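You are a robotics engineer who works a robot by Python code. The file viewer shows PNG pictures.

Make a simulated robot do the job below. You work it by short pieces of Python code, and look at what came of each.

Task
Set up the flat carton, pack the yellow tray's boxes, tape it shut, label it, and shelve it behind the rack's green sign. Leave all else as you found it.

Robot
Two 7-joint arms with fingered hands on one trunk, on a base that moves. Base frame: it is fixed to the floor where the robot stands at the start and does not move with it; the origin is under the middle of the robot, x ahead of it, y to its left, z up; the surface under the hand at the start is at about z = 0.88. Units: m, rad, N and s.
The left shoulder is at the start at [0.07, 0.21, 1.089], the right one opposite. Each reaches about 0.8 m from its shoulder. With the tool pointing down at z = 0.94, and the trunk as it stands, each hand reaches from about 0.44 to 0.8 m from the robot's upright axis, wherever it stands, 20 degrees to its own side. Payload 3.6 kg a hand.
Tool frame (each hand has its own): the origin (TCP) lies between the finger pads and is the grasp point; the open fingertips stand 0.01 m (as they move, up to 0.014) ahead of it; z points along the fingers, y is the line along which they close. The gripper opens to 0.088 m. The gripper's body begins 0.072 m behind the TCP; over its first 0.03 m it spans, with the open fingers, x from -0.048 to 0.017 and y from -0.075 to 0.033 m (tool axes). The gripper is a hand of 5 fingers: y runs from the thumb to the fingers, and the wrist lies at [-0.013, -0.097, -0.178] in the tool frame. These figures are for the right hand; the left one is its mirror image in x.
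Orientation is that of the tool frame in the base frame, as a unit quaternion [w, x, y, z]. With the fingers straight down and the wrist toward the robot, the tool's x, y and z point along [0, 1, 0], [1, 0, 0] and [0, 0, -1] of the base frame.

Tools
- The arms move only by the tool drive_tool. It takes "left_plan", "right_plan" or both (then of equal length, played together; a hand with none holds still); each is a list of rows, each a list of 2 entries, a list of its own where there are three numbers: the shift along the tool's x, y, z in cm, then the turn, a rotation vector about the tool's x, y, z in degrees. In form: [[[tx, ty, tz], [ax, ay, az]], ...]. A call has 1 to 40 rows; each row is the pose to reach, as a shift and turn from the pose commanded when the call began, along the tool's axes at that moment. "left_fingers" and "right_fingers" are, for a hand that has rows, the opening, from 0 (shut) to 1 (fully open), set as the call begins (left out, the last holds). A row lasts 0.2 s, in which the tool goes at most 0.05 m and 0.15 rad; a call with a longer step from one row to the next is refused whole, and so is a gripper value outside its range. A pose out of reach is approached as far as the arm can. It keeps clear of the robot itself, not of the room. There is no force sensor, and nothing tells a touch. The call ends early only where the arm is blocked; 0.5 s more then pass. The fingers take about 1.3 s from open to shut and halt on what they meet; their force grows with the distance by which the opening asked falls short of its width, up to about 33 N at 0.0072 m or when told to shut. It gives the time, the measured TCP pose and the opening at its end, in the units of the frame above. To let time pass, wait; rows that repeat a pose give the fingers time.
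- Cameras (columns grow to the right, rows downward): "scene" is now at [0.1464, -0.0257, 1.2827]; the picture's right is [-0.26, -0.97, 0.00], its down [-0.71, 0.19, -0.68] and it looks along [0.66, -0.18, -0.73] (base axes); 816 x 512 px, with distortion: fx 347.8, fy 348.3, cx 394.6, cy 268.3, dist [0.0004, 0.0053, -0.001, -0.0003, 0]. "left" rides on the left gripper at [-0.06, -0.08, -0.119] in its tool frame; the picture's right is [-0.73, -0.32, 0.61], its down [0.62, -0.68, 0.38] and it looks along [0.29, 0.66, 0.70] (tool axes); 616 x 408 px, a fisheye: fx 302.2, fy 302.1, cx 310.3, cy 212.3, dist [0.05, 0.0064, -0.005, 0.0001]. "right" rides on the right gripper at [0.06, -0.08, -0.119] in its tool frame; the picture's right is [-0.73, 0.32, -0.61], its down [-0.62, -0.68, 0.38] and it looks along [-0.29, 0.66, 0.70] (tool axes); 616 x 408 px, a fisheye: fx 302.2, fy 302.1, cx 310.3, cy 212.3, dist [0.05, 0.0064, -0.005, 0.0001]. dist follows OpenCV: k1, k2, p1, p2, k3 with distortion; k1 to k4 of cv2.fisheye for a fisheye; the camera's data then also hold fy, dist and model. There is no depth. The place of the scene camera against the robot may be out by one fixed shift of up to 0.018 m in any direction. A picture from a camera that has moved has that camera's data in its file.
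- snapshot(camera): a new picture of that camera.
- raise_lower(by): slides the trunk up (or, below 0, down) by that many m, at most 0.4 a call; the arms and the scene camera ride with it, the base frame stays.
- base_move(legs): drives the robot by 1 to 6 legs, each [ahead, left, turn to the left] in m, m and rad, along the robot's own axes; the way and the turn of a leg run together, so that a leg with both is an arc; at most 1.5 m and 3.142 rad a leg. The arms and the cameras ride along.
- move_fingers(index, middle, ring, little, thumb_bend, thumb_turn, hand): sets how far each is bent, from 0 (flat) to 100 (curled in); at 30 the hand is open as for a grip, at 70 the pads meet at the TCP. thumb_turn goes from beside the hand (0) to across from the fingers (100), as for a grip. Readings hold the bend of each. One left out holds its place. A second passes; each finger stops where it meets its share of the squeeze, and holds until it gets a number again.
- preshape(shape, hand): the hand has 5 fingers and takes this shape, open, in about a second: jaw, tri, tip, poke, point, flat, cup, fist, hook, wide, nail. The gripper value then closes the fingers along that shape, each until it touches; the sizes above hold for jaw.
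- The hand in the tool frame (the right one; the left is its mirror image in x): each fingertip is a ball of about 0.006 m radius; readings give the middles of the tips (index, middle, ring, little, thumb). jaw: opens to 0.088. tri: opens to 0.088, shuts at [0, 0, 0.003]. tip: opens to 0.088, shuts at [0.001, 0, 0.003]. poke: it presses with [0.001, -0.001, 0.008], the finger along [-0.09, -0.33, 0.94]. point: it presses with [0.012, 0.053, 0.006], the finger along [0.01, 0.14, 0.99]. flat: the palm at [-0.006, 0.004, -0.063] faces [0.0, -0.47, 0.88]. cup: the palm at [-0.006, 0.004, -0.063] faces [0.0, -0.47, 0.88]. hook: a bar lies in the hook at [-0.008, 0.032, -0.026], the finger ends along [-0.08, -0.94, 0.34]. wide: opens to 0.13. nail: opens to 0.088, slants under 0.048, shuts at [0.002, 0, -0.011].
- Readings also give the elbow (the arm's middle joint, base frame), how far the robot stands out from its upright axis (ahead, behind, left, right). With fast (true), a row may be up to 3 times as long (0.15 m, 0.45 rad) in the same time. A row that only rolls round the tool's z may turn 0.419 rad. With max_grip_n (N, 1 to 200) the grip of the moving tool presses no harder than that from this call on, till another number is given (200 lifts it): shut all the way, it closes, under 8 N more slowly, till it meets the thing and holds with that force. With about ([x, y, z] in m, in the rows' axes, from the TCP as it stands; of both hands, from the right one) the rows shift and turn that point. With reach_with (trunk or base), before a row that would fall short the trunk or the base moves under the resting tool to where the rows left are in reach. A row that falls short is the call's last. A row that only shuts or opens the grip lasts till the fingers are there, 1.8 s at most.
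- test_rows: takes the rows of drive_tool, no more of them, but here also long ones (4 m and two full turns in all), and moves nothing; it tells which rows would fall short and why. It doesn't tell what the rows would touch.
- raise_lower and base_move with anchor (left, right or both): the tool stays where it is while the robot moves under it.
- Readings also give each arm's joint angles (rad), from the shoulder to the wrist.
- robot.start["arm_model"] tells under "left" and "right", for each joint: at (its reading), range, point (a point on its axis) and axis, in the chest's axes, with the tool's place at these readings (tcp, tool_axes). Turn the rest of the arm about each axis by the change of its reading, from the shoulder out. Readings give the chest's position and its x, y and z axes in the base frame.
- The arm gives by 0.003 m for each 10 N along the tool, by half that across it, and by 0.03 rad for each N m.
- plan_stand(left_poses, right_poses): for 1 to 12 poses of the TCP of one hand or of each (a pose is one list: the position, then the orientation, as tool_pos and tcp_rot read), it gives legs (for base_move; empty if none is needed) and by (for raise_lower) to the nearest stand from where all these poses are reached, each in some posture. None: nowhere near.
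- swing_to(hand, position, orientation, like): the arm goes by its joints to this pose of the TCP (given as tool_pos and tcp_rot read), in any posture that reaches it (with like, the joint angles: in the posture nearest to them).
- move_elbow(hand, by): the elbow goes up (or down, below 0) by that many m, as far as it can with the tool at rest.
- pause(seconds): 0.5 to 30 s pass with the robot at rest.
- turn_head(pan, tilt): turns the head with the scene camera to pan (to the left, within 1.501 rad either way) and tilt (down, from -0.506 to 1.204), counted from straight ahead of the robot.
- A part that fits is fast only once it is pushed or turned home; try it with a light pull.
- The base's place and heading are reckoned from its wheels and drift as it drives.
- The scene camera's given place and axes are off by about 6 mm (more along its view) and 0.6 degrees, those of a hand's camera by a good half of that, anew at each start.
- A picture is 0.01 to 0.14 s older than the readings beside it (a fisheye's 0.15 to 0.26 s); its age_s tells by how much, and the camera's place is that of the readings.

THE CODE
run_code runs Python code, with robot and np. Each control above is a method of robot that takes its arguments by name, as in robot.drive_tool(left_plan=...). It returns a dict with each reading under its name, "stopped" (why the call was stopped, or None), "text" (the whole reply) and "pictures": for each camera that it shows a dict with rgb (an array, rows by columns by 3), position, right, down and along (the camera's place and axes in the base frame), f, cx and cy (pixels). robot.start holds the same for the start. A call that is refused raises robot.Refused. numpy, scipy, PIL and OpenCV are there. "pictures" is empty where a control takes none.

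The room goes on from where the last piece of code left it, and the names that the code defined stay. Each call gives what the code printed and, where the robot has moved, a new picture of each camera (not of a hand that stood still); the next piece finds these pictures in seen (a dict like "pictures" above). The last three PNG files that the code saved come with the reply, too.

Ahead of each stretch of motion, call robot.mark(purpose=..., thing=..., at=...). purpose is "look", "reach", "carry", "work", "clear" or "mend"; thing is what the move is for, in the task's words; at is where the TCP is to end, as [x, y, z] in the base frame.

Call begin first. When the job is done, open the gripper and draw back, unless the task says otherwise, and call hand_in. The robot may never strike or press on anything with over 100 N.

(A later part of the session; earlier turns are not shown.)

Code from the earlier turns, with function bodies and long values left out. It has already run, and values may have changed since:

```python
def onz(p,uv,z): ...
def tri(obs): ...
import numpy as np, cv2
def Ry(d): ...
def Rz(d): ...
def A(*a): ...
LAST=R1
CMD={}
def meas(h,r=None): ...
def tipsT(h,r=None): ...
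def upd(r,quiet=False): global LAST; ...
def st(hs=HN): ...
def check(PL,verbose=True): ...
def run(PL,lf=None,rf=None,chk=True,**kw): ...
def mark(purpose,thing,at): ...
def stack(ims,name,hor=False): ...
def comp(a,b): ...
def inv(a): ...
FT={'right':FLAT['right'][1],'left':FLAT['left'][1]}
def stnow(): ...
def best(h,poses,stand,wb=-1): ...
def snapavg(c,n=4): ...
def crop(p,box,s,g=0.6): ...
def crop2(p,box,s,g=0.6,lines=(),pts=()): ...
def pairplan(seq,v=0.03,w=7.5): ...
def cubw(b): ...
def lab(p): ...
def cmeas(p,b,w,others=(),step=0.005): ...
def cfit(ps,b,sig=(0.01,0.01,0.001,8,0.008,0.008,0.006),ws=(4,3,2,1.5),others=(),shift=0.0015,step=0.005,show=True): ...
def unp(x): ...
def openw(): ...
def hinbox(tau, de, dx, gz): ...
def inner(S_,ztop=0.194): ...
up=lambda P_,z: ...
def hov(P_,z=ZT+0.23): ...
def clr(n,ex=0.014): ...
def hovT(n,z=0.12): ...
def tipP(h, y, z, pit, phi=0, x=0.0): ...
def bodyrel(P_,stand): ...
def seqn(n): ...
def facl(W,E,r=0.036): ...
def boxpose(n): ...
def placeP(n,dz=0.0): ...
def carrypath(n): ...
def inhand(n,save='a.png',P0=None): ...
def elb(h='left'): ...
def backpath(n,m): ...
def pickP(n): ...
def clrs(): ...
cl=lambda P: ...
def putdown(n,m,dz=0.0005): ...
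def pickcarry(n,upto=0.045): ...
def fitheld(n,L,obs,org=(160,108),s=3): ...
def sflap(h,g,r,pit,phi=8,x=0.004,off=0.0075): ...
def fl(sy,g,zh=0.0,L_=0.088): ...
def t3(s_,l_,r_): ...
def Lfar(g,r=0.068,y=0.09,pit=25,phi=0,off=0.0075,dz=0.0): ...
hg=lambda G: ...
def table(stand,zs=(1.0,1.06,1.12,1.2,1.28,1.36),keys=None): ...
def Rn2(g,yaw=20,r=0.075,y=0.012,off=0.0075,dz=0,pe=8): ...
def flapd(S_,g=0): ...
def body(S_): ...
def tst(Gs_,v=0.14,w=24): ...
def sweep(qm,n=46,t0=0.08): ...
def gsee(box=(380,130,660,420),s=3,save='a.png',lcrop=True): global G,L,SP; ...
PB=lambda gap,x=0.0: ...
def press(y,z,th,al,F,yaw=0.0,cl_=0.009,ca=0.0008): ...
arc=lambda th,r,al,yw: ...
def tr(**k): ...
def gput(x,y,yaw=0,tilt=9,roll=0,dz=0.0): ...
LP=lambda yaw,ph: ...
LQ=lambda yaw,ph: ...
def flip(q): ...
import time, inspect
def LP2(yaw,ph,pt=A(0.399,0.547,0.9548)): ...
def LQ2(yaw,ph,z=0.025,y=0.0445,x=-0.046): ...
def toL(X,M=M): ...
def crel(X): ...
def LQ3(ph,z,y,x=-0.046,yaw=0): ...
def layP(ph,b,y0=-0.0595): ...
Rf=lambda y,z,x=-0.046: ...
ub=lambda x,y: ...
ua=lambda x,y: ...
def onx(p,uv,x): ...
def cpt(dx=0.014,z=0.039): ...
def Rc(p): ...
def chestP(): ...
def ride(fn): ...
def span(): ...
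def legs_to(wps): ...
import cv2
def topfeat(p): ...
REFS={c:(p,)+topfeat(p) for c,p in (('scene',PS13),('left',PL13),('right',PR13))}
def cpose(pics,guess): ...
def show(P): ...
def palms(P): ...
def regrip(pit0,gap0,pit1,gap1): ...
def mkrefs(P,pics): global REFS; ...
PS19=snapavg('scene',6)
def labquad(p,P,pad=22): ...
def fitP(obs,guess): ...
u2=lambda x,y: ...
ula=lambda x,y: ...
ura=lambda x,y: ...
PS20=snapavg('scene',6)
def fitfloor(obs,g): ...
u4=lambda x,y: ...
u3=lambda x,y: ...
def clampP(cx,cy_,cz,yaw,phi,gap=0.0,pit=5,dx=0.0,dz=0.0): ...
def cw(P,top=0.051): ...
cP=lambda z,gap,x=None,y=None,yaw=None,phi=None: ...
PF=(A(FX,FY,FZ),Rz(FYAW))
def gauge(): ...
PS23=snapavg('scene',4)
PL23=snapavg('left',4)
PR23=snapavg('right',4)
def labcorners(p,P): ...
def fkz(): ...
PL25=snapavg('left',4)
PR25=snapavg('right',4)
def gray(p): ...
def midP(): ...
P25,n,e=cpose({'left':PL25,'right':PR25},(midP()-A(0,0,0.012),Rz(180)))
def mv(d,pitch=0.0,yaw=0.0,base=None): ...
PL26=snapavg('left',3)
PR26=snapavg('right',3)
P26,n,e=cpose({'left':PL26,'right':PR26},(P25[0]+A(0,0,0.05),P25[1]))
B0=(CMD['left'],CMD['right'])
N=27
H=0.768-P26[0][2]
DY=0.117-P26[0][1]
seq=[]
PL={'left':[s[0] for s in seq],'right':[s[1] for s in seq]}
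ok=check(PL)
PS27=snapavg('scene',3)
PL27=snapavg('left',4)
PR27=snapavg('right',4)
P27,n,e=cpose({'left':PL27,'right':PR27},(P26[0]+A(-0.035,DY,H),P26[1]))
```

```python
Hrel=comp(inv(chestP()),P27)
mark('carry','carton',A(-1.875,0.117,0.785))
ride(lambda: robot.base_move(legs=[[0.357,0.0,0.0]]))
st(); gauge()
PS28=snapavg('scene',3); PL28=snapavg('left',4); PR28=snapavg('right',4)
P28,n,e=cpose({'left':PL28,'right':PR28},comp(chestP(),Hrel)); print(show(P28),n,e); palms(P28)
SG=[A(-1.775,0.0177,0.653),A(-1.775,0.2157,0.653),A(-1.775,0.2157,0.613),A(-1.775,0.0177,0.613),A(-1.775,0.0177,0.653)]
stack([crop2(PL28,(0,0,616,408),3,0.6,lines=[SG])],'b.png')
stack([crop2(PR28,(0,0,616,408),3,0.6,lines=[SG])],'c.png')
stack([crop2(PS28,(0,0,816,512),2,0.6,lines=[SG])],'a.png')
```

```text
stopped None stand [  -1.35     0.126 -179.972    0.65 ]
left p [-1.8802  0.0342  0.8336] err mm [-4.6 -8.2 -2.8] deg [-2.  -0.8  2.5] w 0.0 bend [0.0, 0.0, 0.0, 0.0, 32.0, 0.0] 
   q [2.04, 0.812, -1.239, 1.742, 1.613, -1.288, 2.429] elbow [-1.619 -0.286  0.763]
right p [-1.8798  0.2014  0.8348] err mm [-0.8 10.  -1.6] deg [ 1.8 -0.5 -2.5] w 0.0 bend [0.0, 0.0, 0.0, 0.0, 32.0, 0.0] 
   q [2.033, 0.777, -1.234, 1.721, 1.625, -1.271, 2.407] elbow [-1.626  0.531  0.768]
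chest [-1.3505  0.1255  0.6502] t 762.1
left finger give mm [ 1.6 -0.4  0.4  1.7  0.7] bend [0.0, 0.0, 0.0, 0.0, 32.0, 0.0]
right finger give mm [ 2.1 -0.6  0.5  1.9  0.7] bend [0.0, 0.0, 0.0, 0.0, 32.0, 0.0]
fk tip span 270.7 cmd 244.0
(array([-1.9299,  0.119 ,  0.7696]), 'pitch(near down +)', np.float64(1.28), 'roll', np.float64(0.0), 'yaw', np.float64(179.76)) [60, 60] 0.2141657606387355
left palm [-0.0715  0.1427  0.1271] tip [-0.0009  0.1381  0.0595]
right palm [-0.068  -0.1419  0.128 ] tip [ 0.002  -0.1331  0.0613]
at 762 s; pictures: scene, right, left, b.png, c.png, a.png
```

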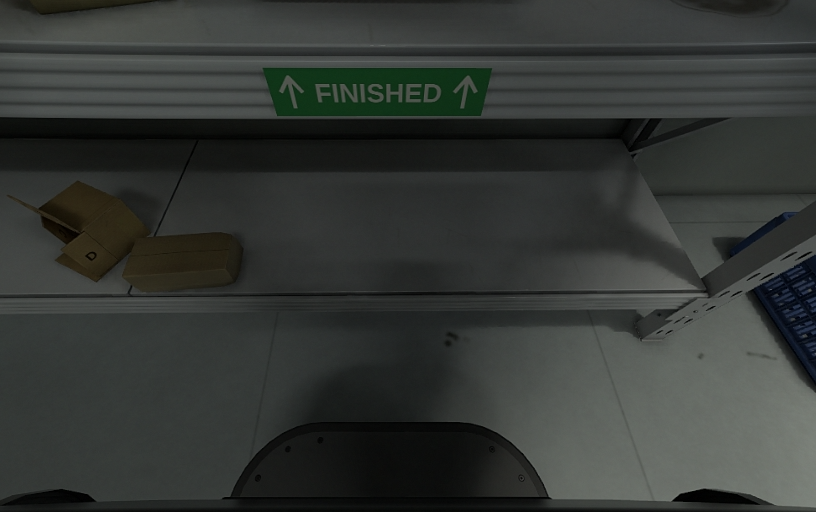

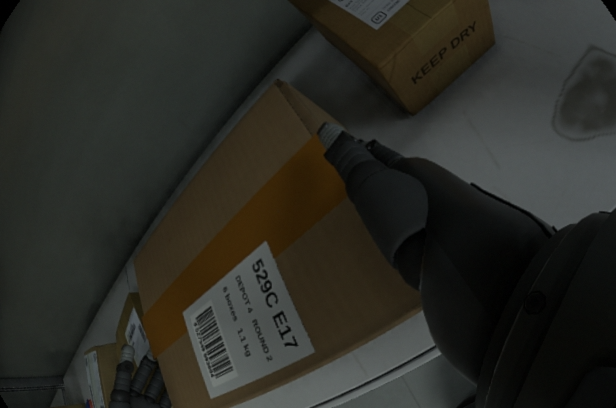

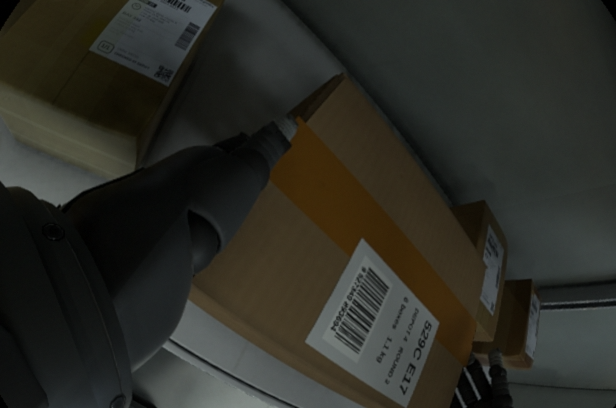

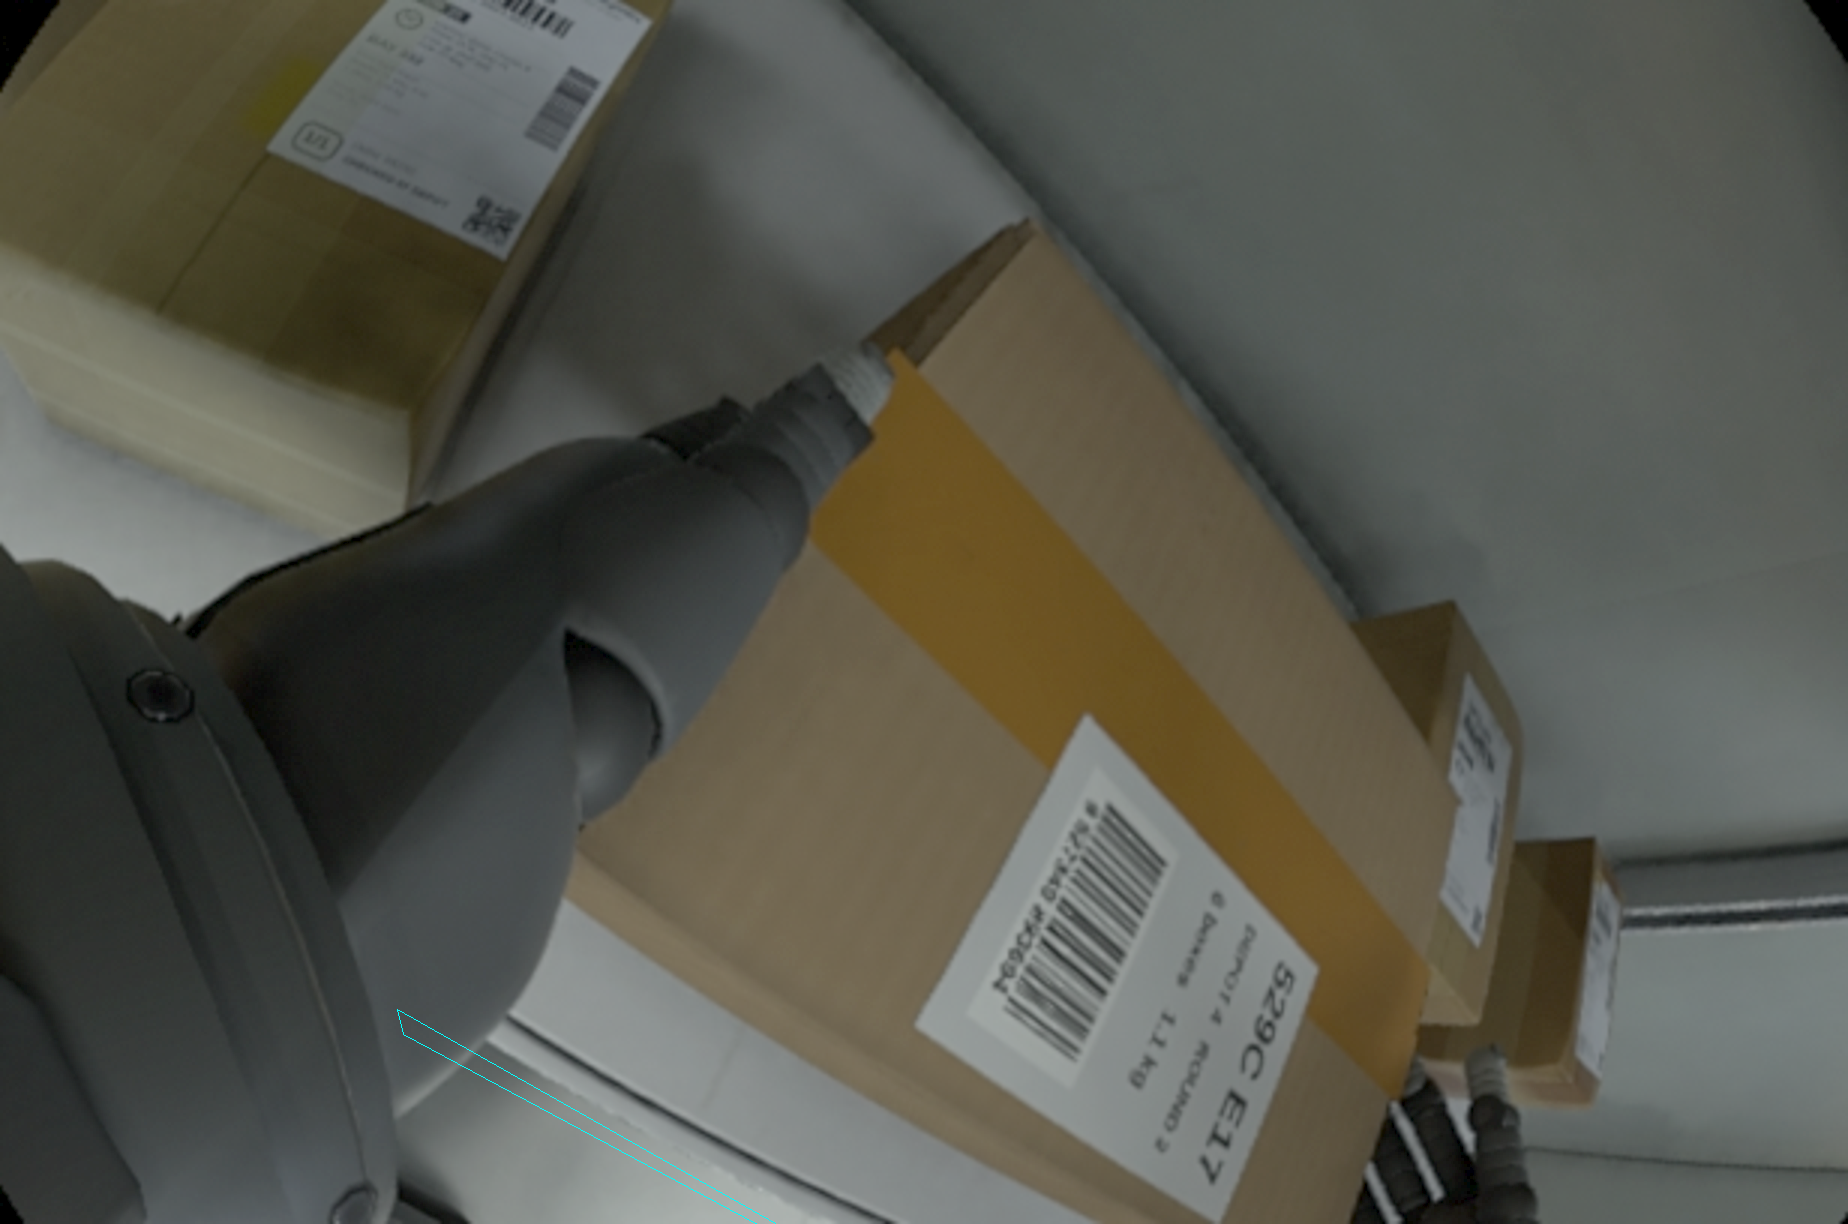

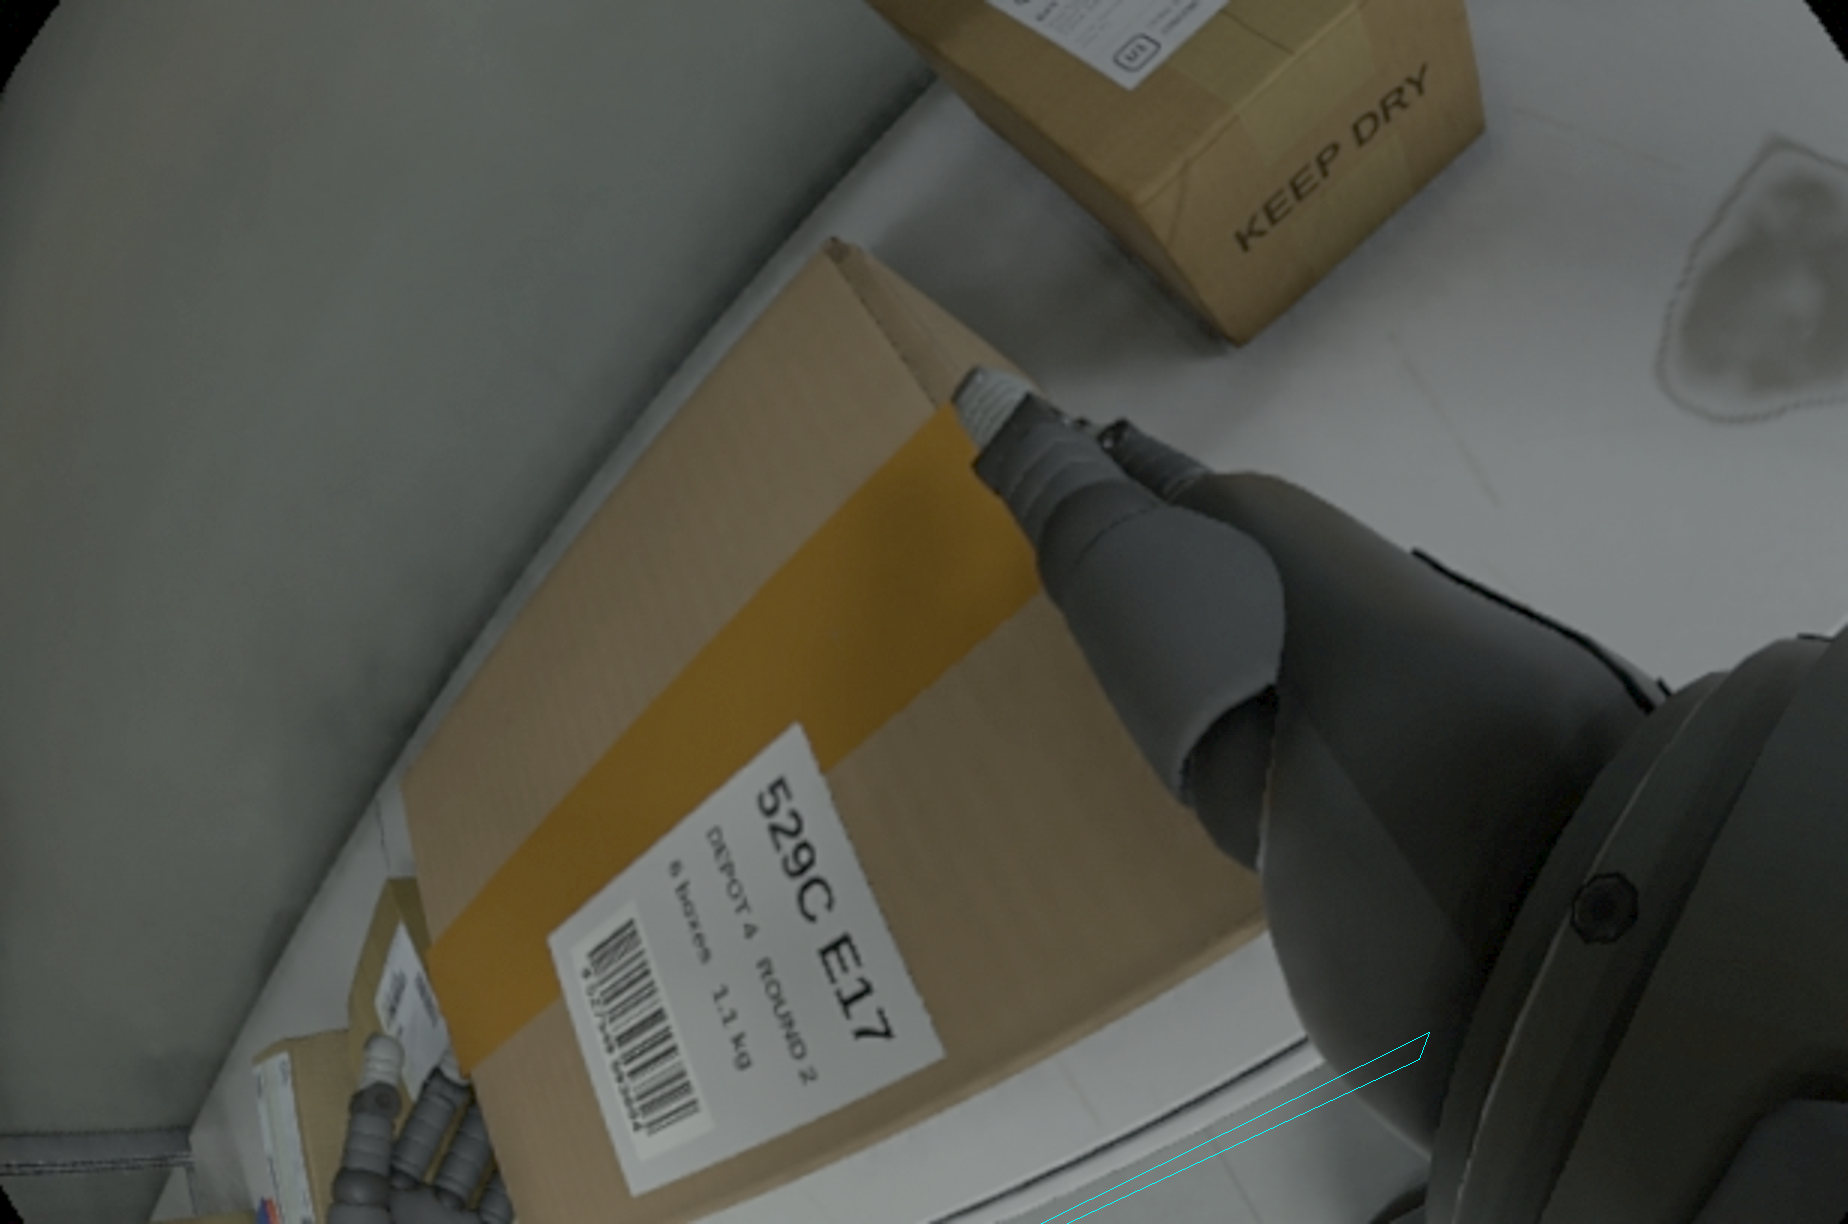

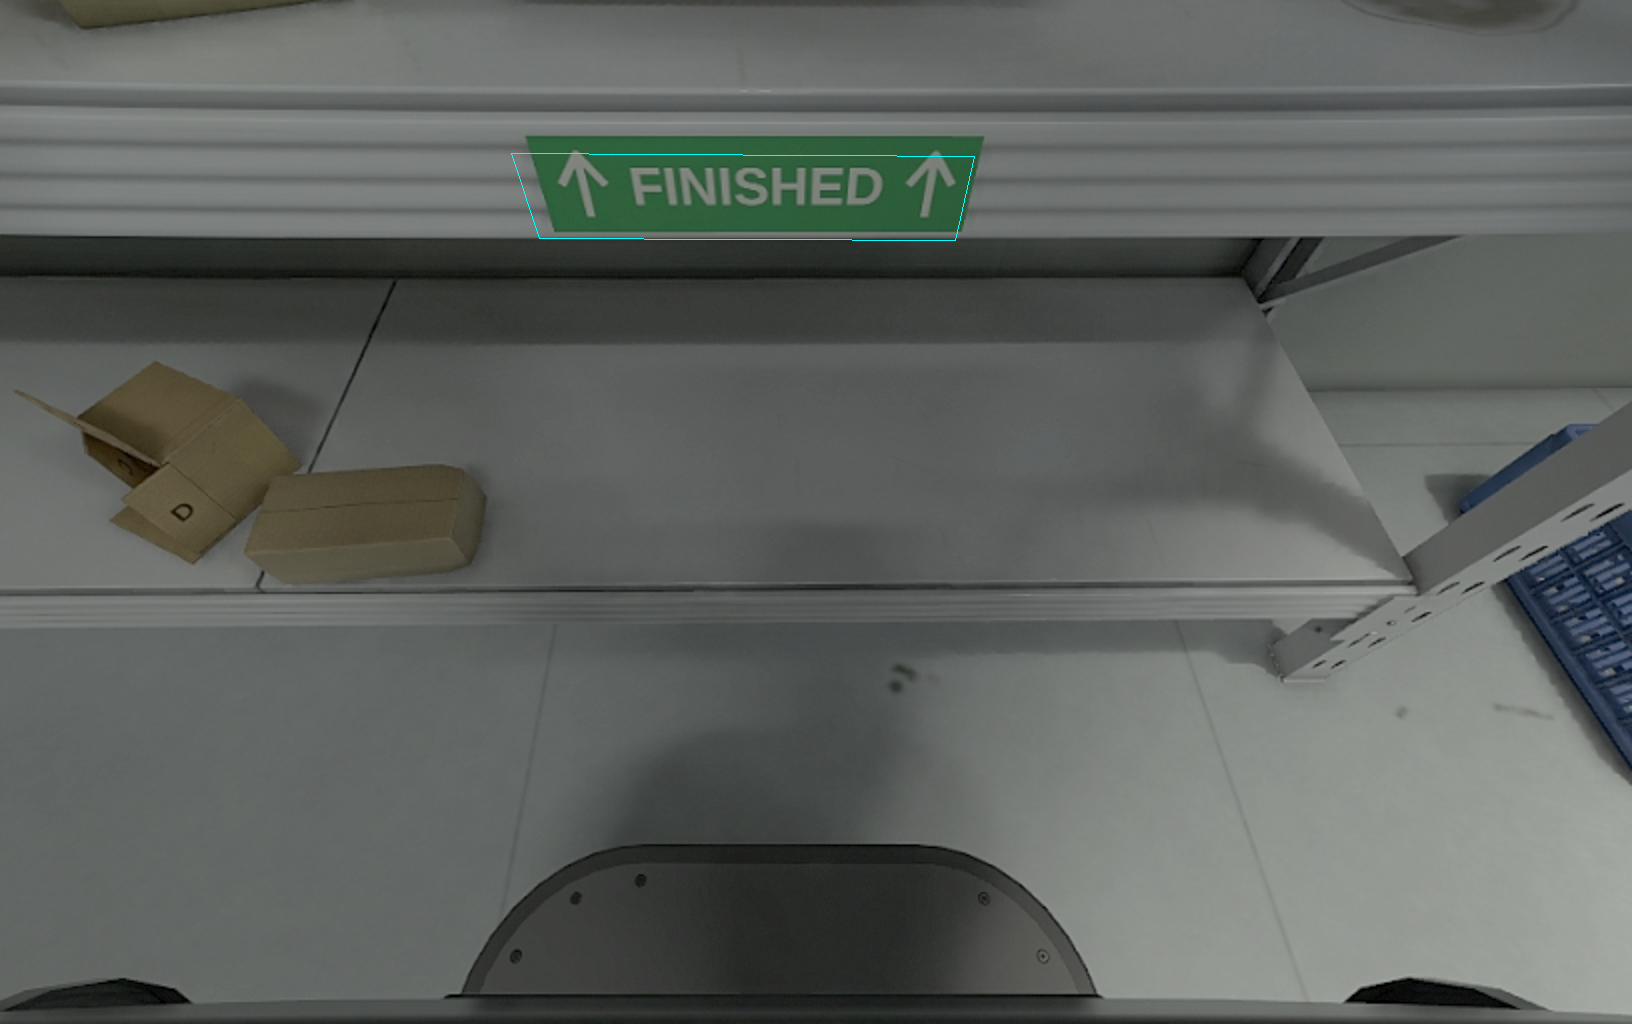

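```python
print('Lparcel top corner',tri([(PL28,u3(410,412)),(PR27,u3(383,530))]))
B0=(CMD['left'],CMD['right'])
seq=[mv(A(0,0.003*s,-0.053*s),pitch=1.2*s,base=B0) for s in (0.15,0.4,0.62,0.8,0.92,1.0)]
mark('carry','carton',seq[-1][0][0])
run({'left':[s[0] for s in seq],'right':[s[1] for s in seq]})
st(); gauge()
PL29=snapavg('left',4); PR29=snapavg('right',4)
P29,n,e=cpose({'left':PL29,'right':PR29},(P28[0]+A(0,0.003,-0.05),P28[1])); print(show(P29),n,e); palms(P29)
```

```text
Lparcel top corner (array([-1.889 , -0.0839,  0.7714]), [0.0037, 0.0037])
left p [-1.8796  0.0372  0.7849] err mm [-2.8 -8.2  0.3] deg [-2.5 -0.1  2.4] w 0.0806 bend [1.0, 0.0, 0.0, 0.0, 32.0, 0.0] 
   q [1.948, 0.866, -1.26, 1.868, 1.541, -1.223, 2.485] elbow [-1.615 -0.299  0.744]
right p [-1.8806  0.2059  0.7865] err mm [-0.4 11.5  2. ] deg [ 2.2  0.4 -2.7] w 0.0 bend [1.0, 1.0, 1.0, 0.0, 32.0, 0.0] 
   q [1.937, 0.848, -1.251, 1.854, 1.555, -1.204, 2.452] elbow [-1.623  0.548  0.741]
chest [-1.3466  0.1278  0.6502] t 764.0
left finger give mm [ 0.7 -0.4  0.4  1.7  0.7] bend [1.0, 0.0, 0.0, 0.0, 32.0, 0.0]
right finger give mm [-0.5 -0.1  0.5  1.9  0.7] bend [1.0, 1.0, 1.0, 0.0, 32.0, 0.0]
fk tip span 272.4 cmd 244.0
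(array([-1.9303,  0.1218,  0.7221]), 'pitch(near down +)', np.float64(1.37), 'roll', np.float64(0.23), 'yaw', np.float64(179.49)) [60, 60] 0.5013199467239531
left palm [-0.0729  0.1424  0.1262] tip [-0.0017  0.1384  0.0598]
right palm [-0.0671 -0.1435  0.1284] tip [ 0.0032 -0.1359  0.0633]
at 764 s; pictures: scene, right, left
```

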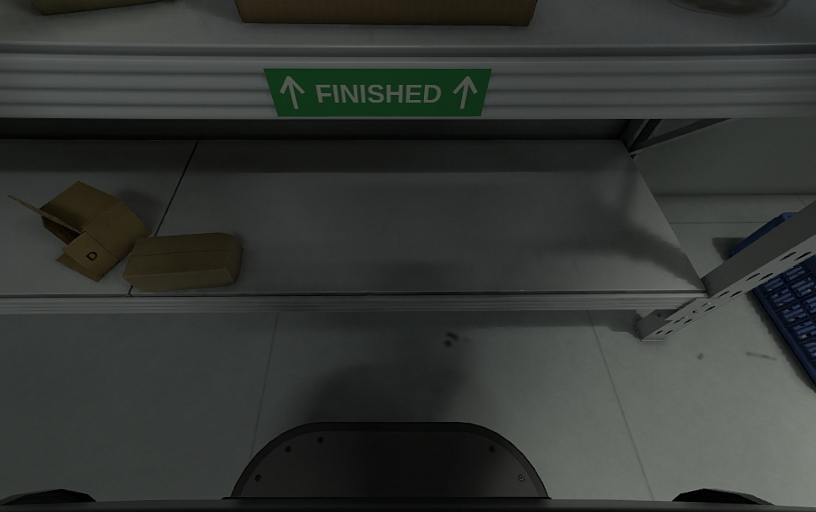

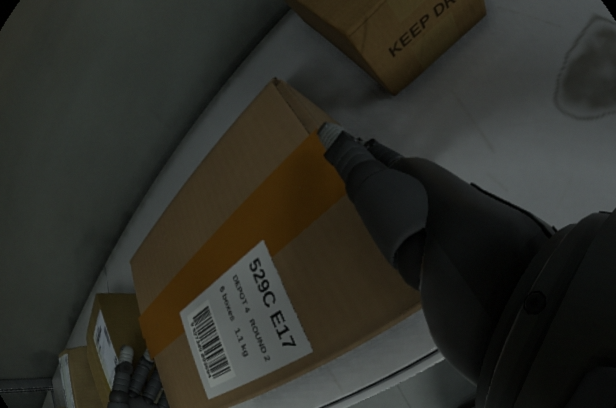

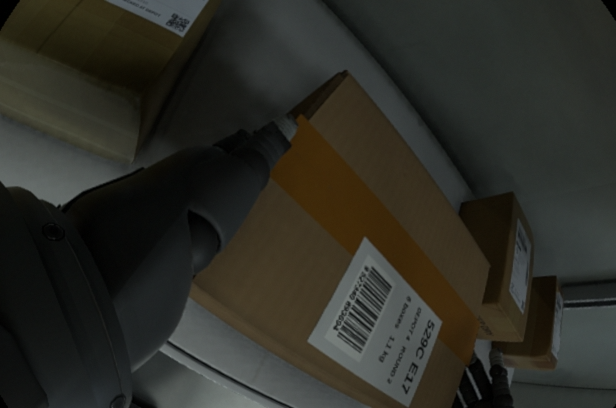

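```python
B0=(CMD['left'],CMD['right'])
def opn(g,d): return ((B0[0][0]+A(0,-g,0)+d,B0[0][1]),(B0[1][0]+A(0,g,0)+d,B0[1][1]))
seq=[opn(0.010,A(0,0,0)),opn(0.021,A(0,0,0)),opn(0.029,A(0.002,0,0.006)),opn(0.032,A(0.012,0,0.022)),opn(0.033,A(0.025,0,0.035))]
PL={'left':[s[0] for s in seq],'right':[s[1] for s in seq]}
mark('clear','carton',seq[-1][0][0]+A(0.33,0,0))
run(PL)
st()
PL30=snapavg('left',4); PR30=snapavg('right',4)
for h in ('left','right'): print(h,np.round([P29[1].T@(t-P29[0])+A(0,0,0.051) for t in tipsT(h)],3).tolist())
ok=all(np.abs((P29[1].T@(tipsT(h)-P29[0]).T)[1]).min()>0.146 for h in ('left','right')); print(ok)
if ok:
    ride(lambda: robot.base_move(legs=[[-0.33,0.0,0.0]]))
    mark('look','carton',CMD['left'][0])
    upd(robot.turn_head(pan=0.0,tilt=0.3))
    st()
    PS31=snapavg('scene',10); PL31=snapavg('left',8); PR31=snapavg('right',8)
    stack([crop(PS31,(230,150,560,350),5,0.55)],'a.png')
    stack([crop(PL31,(0,0,616,408),3,0.55)],'b.png')
    stack([crop(PR31,(0,0,616,408),3,0.55)],'c.png')
```

```text
left p [-1.8546  0.014   0.8197] err mm [-2.8  1.6  0.1] deg [-0.2 -0.  -0.3] w 0.0806 bend [0.0, 4.0, 0.0, 0.0, 32.0, 0.0] 
   q [2.019, 0.939, -1.236, 1.855, 1.689, -1.239, 2.402] elbow [-1.598 -0.314  0.746]
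right p [-1.8542  0.2297  0.8195] err mm [1.  2.3 0. ] deg [ 0.2  0.2 -0.1] w 0.0807 bend [0.0, 2.0, 1.0, 0.0, 32.0, 1.0] 
   q [1.988, 0.913, -1.197, 1.841, 1.693, -1.241, 2.377] elbow [-1.604  0.563  0.744]
chest [-1.3469  0.1278  0.65  ] t 765.6
left [[-0.019, 0.159, 0.112], [-0.028, 0.15, 0.094], [-0.043, 0.158, 0.084], [-0.072, 0.161, 0.084], [-0.031, 0.164, 0.154]]
right [[-0.014, -0.155, 0.112], [-0.022, -0.153, 0.093], [-0.041, -0.153, 0.086], [-0.066, -0.162, 0.084], [-0.026, -0.162, 0.156]]
True
stopped None stand [ -1.013   0.125 179.94    0.65 ]
left p [-1.5187  0.0116  0.8186] err mm [-0.9  1.7 -1.4] deg [-0.2  0.  -0. ] w 0.0806 bend [0.0, 0.0, 0.0, 0.0, 32.0, 0.0] 
   q [2.019, 0.939, -1.236, 1.855, 1.691, -1.239, 2.402] elbow [-1.258 -0.317  0.746]
right p [-1.5166  0.2261  0.8204] err mm [4.2 1.2 0.5] deg [ 0.1  0.3 -0.2] w 0.0807 bend [0.0, 1.0, 1.0, 0.0, 32.0, 0.0] 
   q [1.988, 0.913, -1.197, 1.841, 1.695, -1.241, 2.377] elbow [-1.267  0.564  0.746]
chest [-1.0123  0.1245  0.6504] t 769.3
at 769 s; pictures: scene, right, left, a.png, b.png, c.png
```

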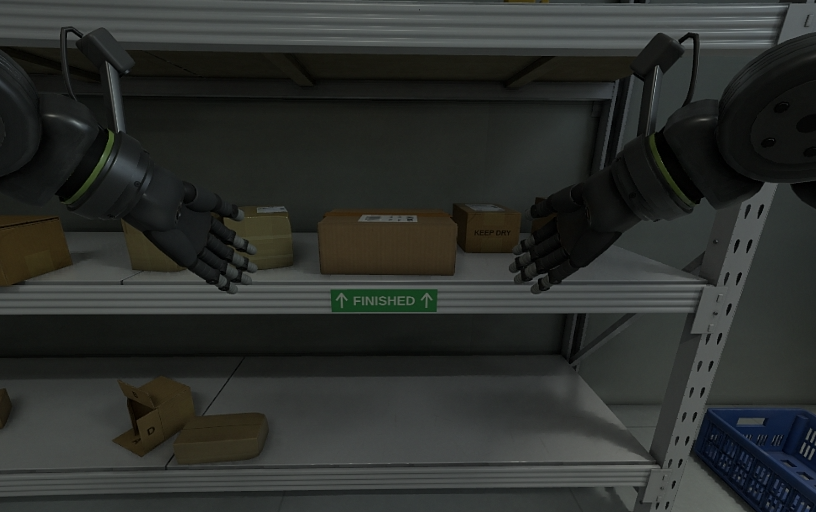

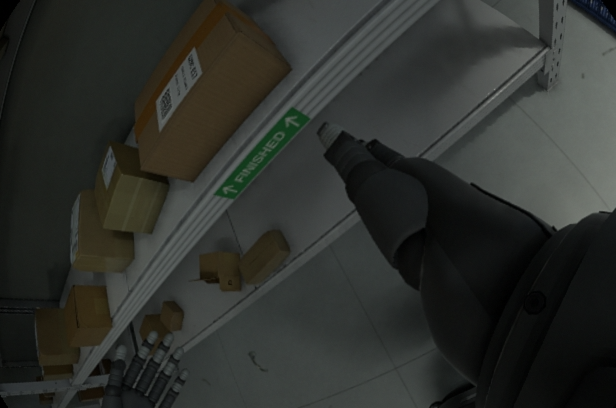

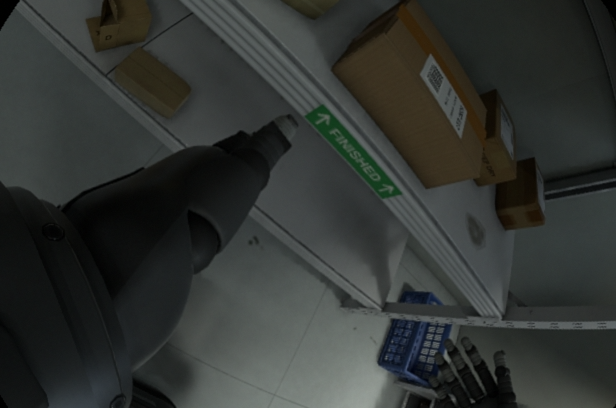

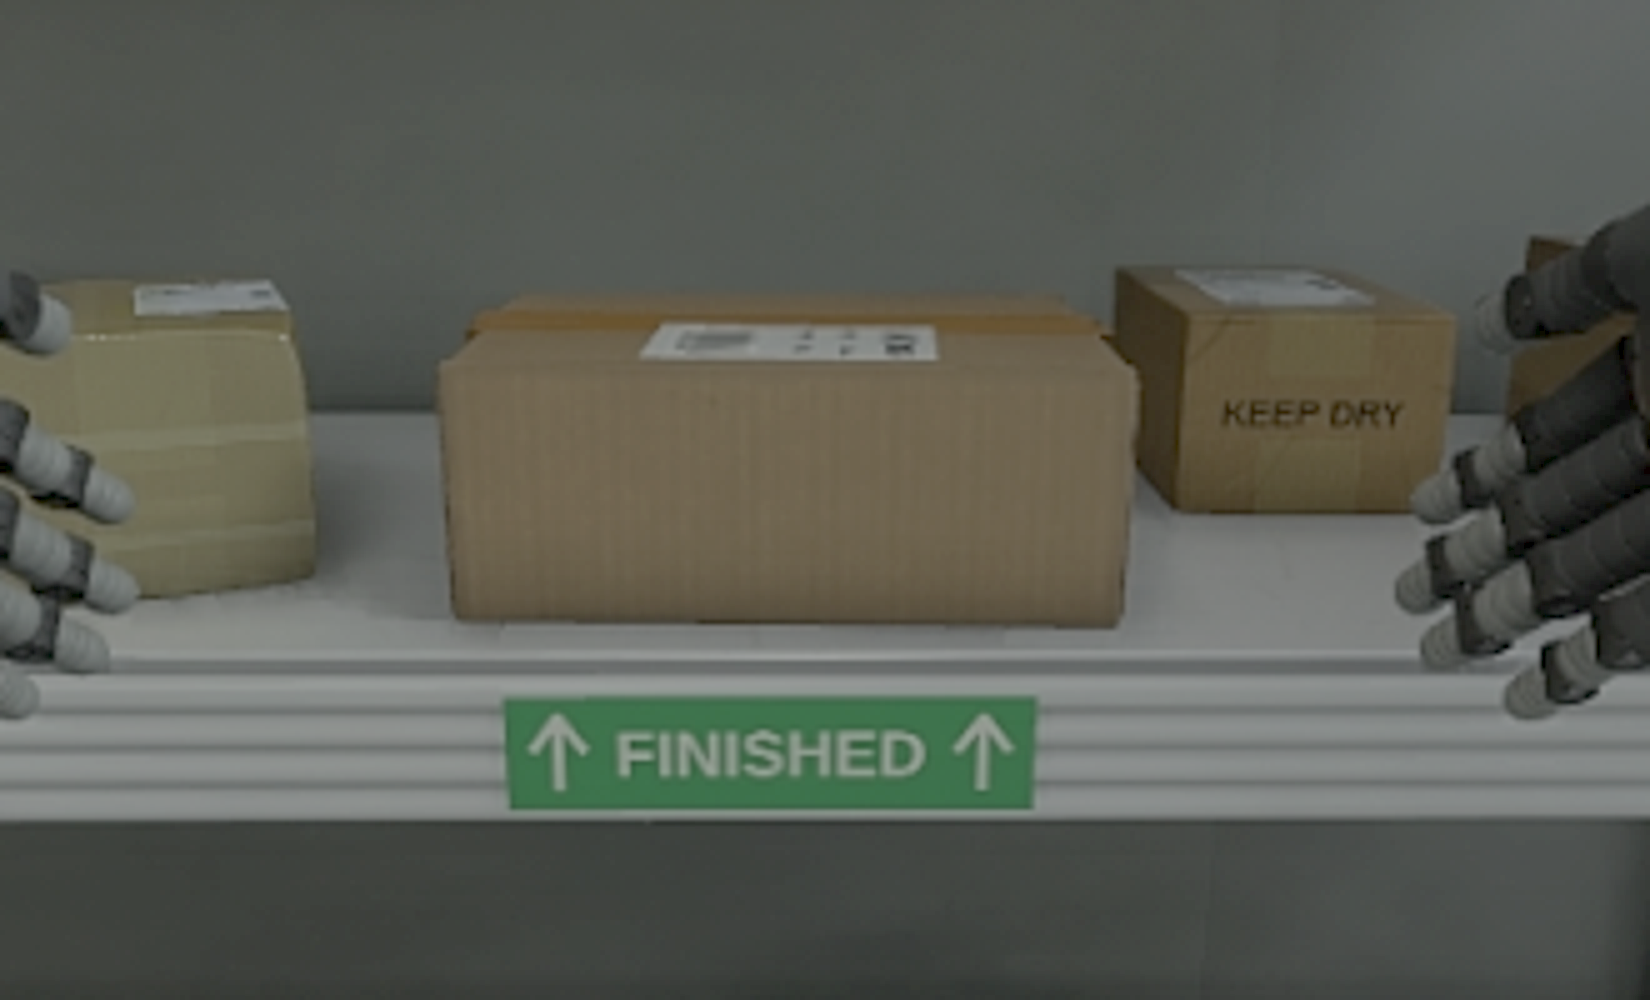

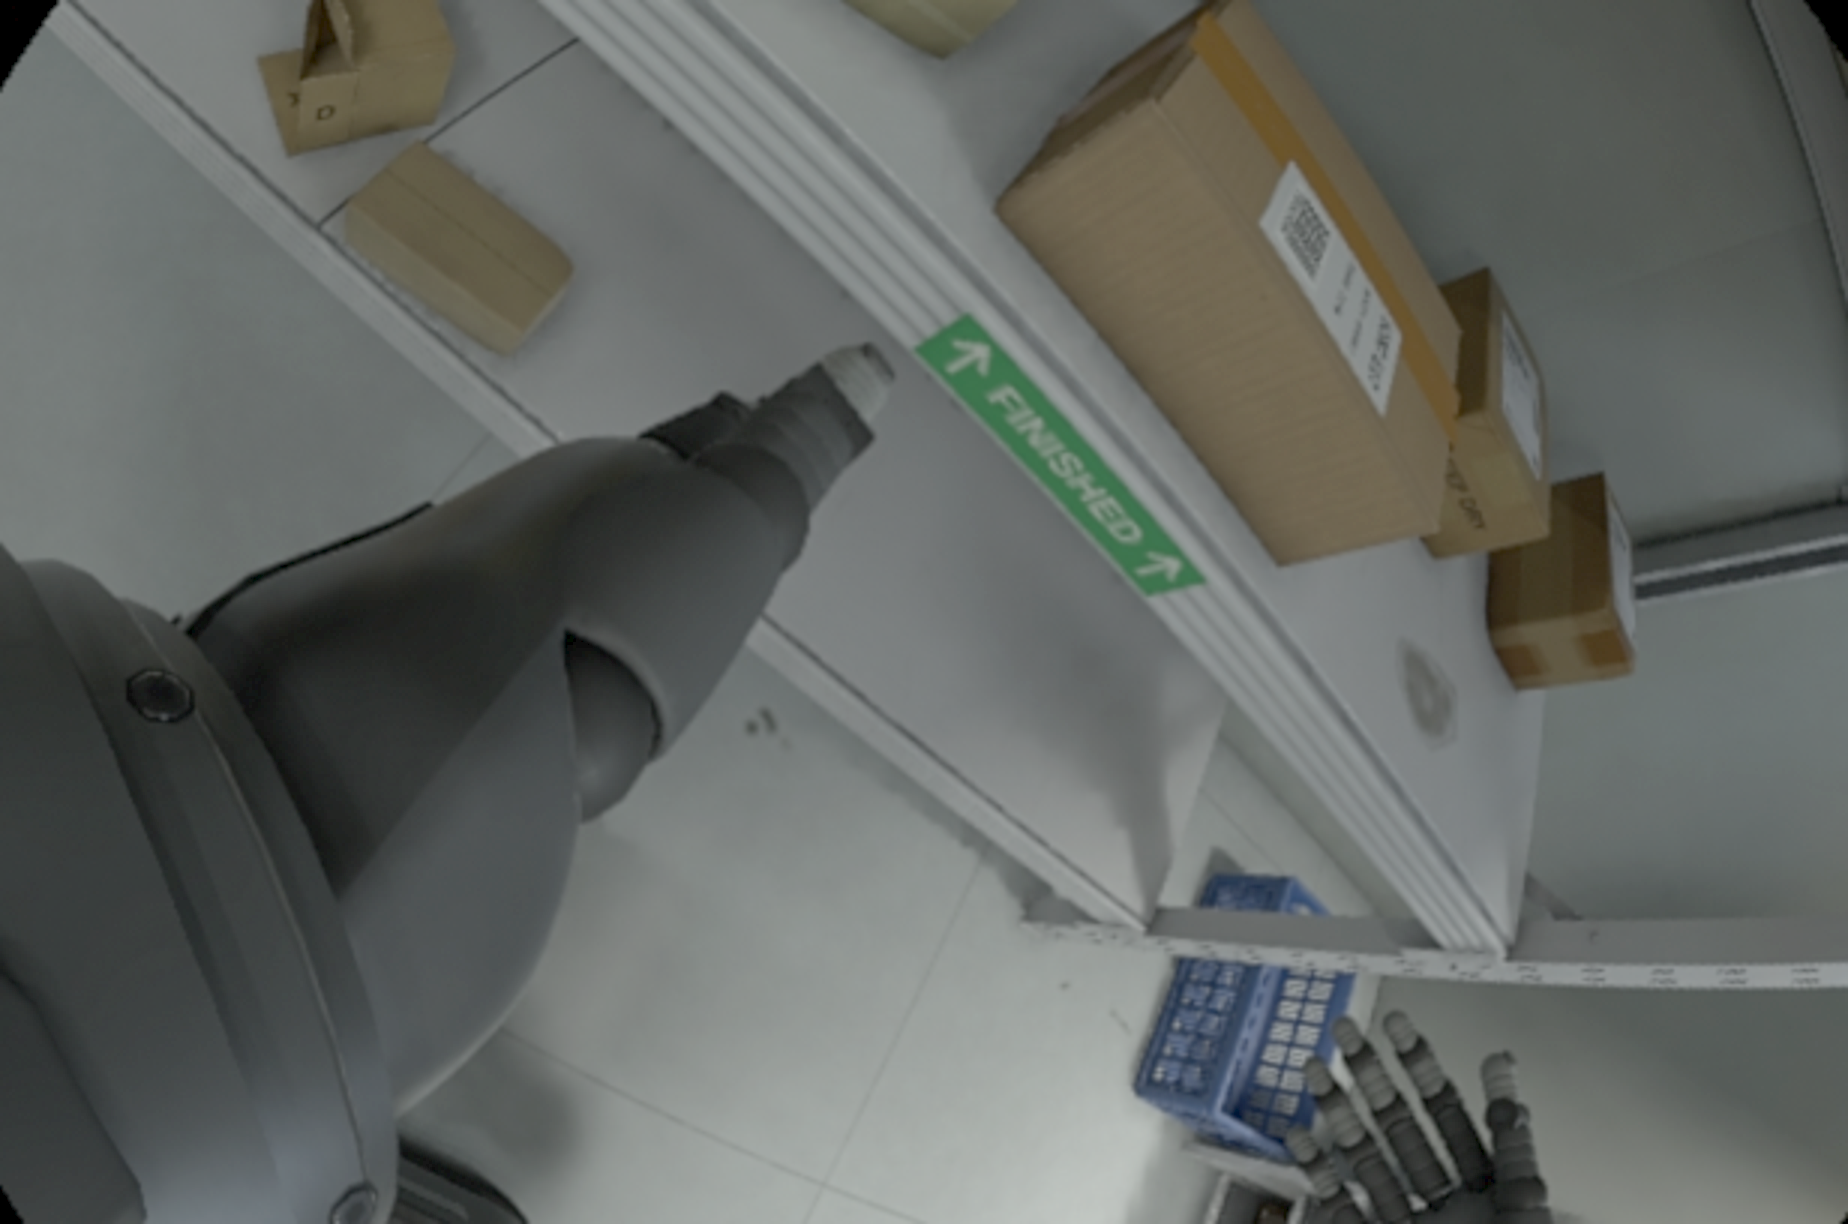

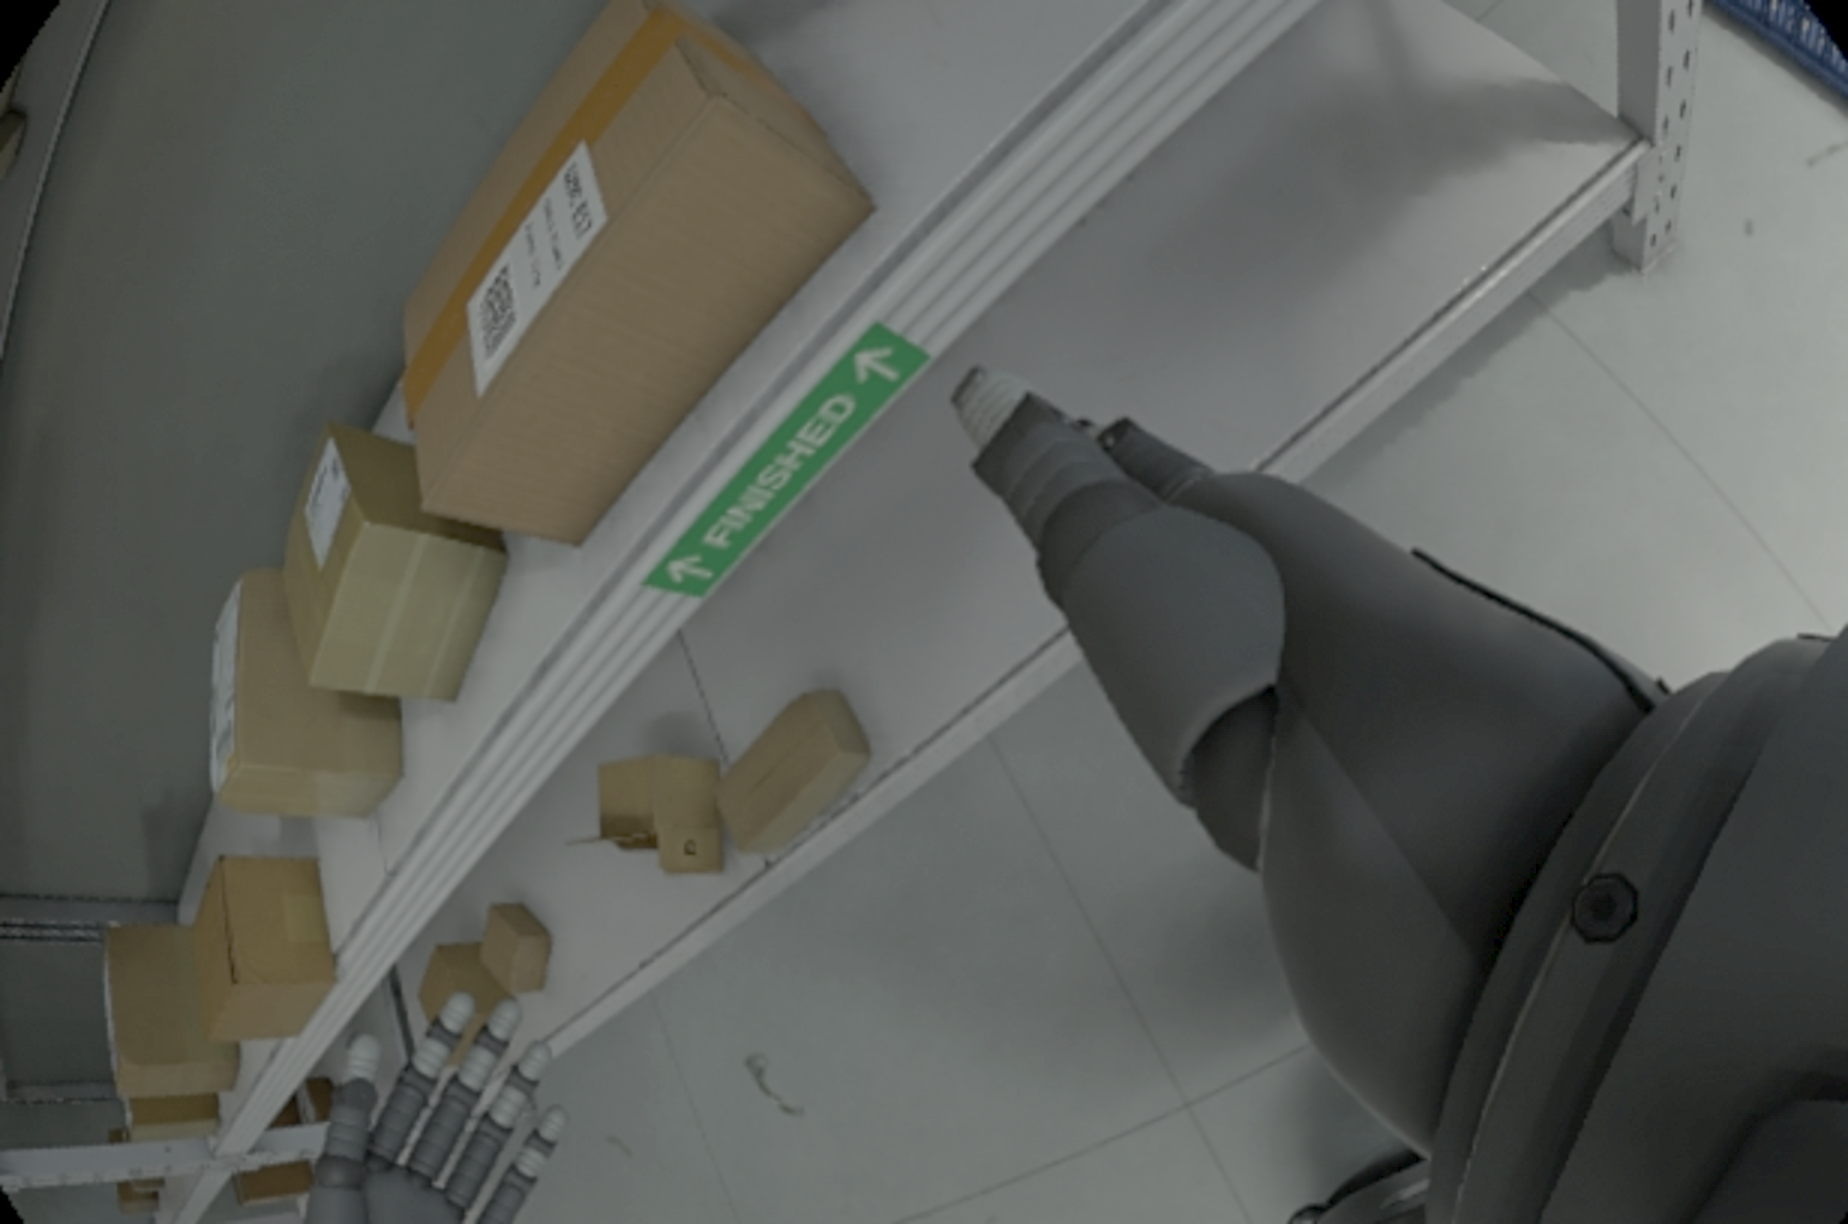

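```python
u5=lambda x,y:(230+x/5,150+y/5)
for nm,o in [('carton front left',[(PS31,u5(455,622)),(PL31,u3(997,210)),(PR31,u3(581,545))]),('carton front right',[(PS31,u5(1122,628)),(PL31,u3(1281,566)),(PR31,u3(876,208))]),
  ('sign TL',[(PS31,u5(503,697)),(PL31,u3(968,313)),(PR31,u3(642,583))]),('sign TR',[(PS31,u5(1039,697)),(PL31,u3(1207,582)),(PR31,u3(880,322))]),
  ('Lparcel FR',[(PS31,u5(316,577)),(PL31,u3(942,58)),(PR31,u3(506,550))]),('Rparcel FL',[(PS31,u5(1175,512)),(PR31,u3(0,0))][:1]+[(PS20,u4(968,400))])]:
    print(nm,tri(o))
stack([crop(PL31,(320,0,440,90),8,0.5),crop(PR31,(190,0,310,90),8,0.5)],'a.png',True)
stack([crop(PL30,(250,50,400,170),6,0.5),crop(PR30,(220,50,370,170),6,0.5)],'b.png',True)
stack([crop(PS27,(0,150,816,512),2,0.5)],'c.png')
print(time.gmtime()[3:5])
```

```text
carton front left (array([-1.832 , -0.0103,  0.668 ]), [0.0031, 0.0032, 0.0026])
carton front right (array([-1.8279,  0.2519,  0.6679]), [0.0059, 0.0038, 0.0044])
sign TL (array([-1.7844,  0.0151,  0.6529]), [0.0037, 0.0024, 0.0021])
sign TR (array([-1.7864,  0.2152,  0.6524]), [0.0048, 0.0032, 0.0035])
Lparcel FR (array([-1.8903, -0.0835,  0.6688]), [0.005, 0.0026, 0.0026])
Rparcel FL (array([-1.9928,  0.3129,  0.6706]), [0.0014, 0.0014])
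(11, 19)
at 769 s; pictures: a.png, b.png, c.png
```

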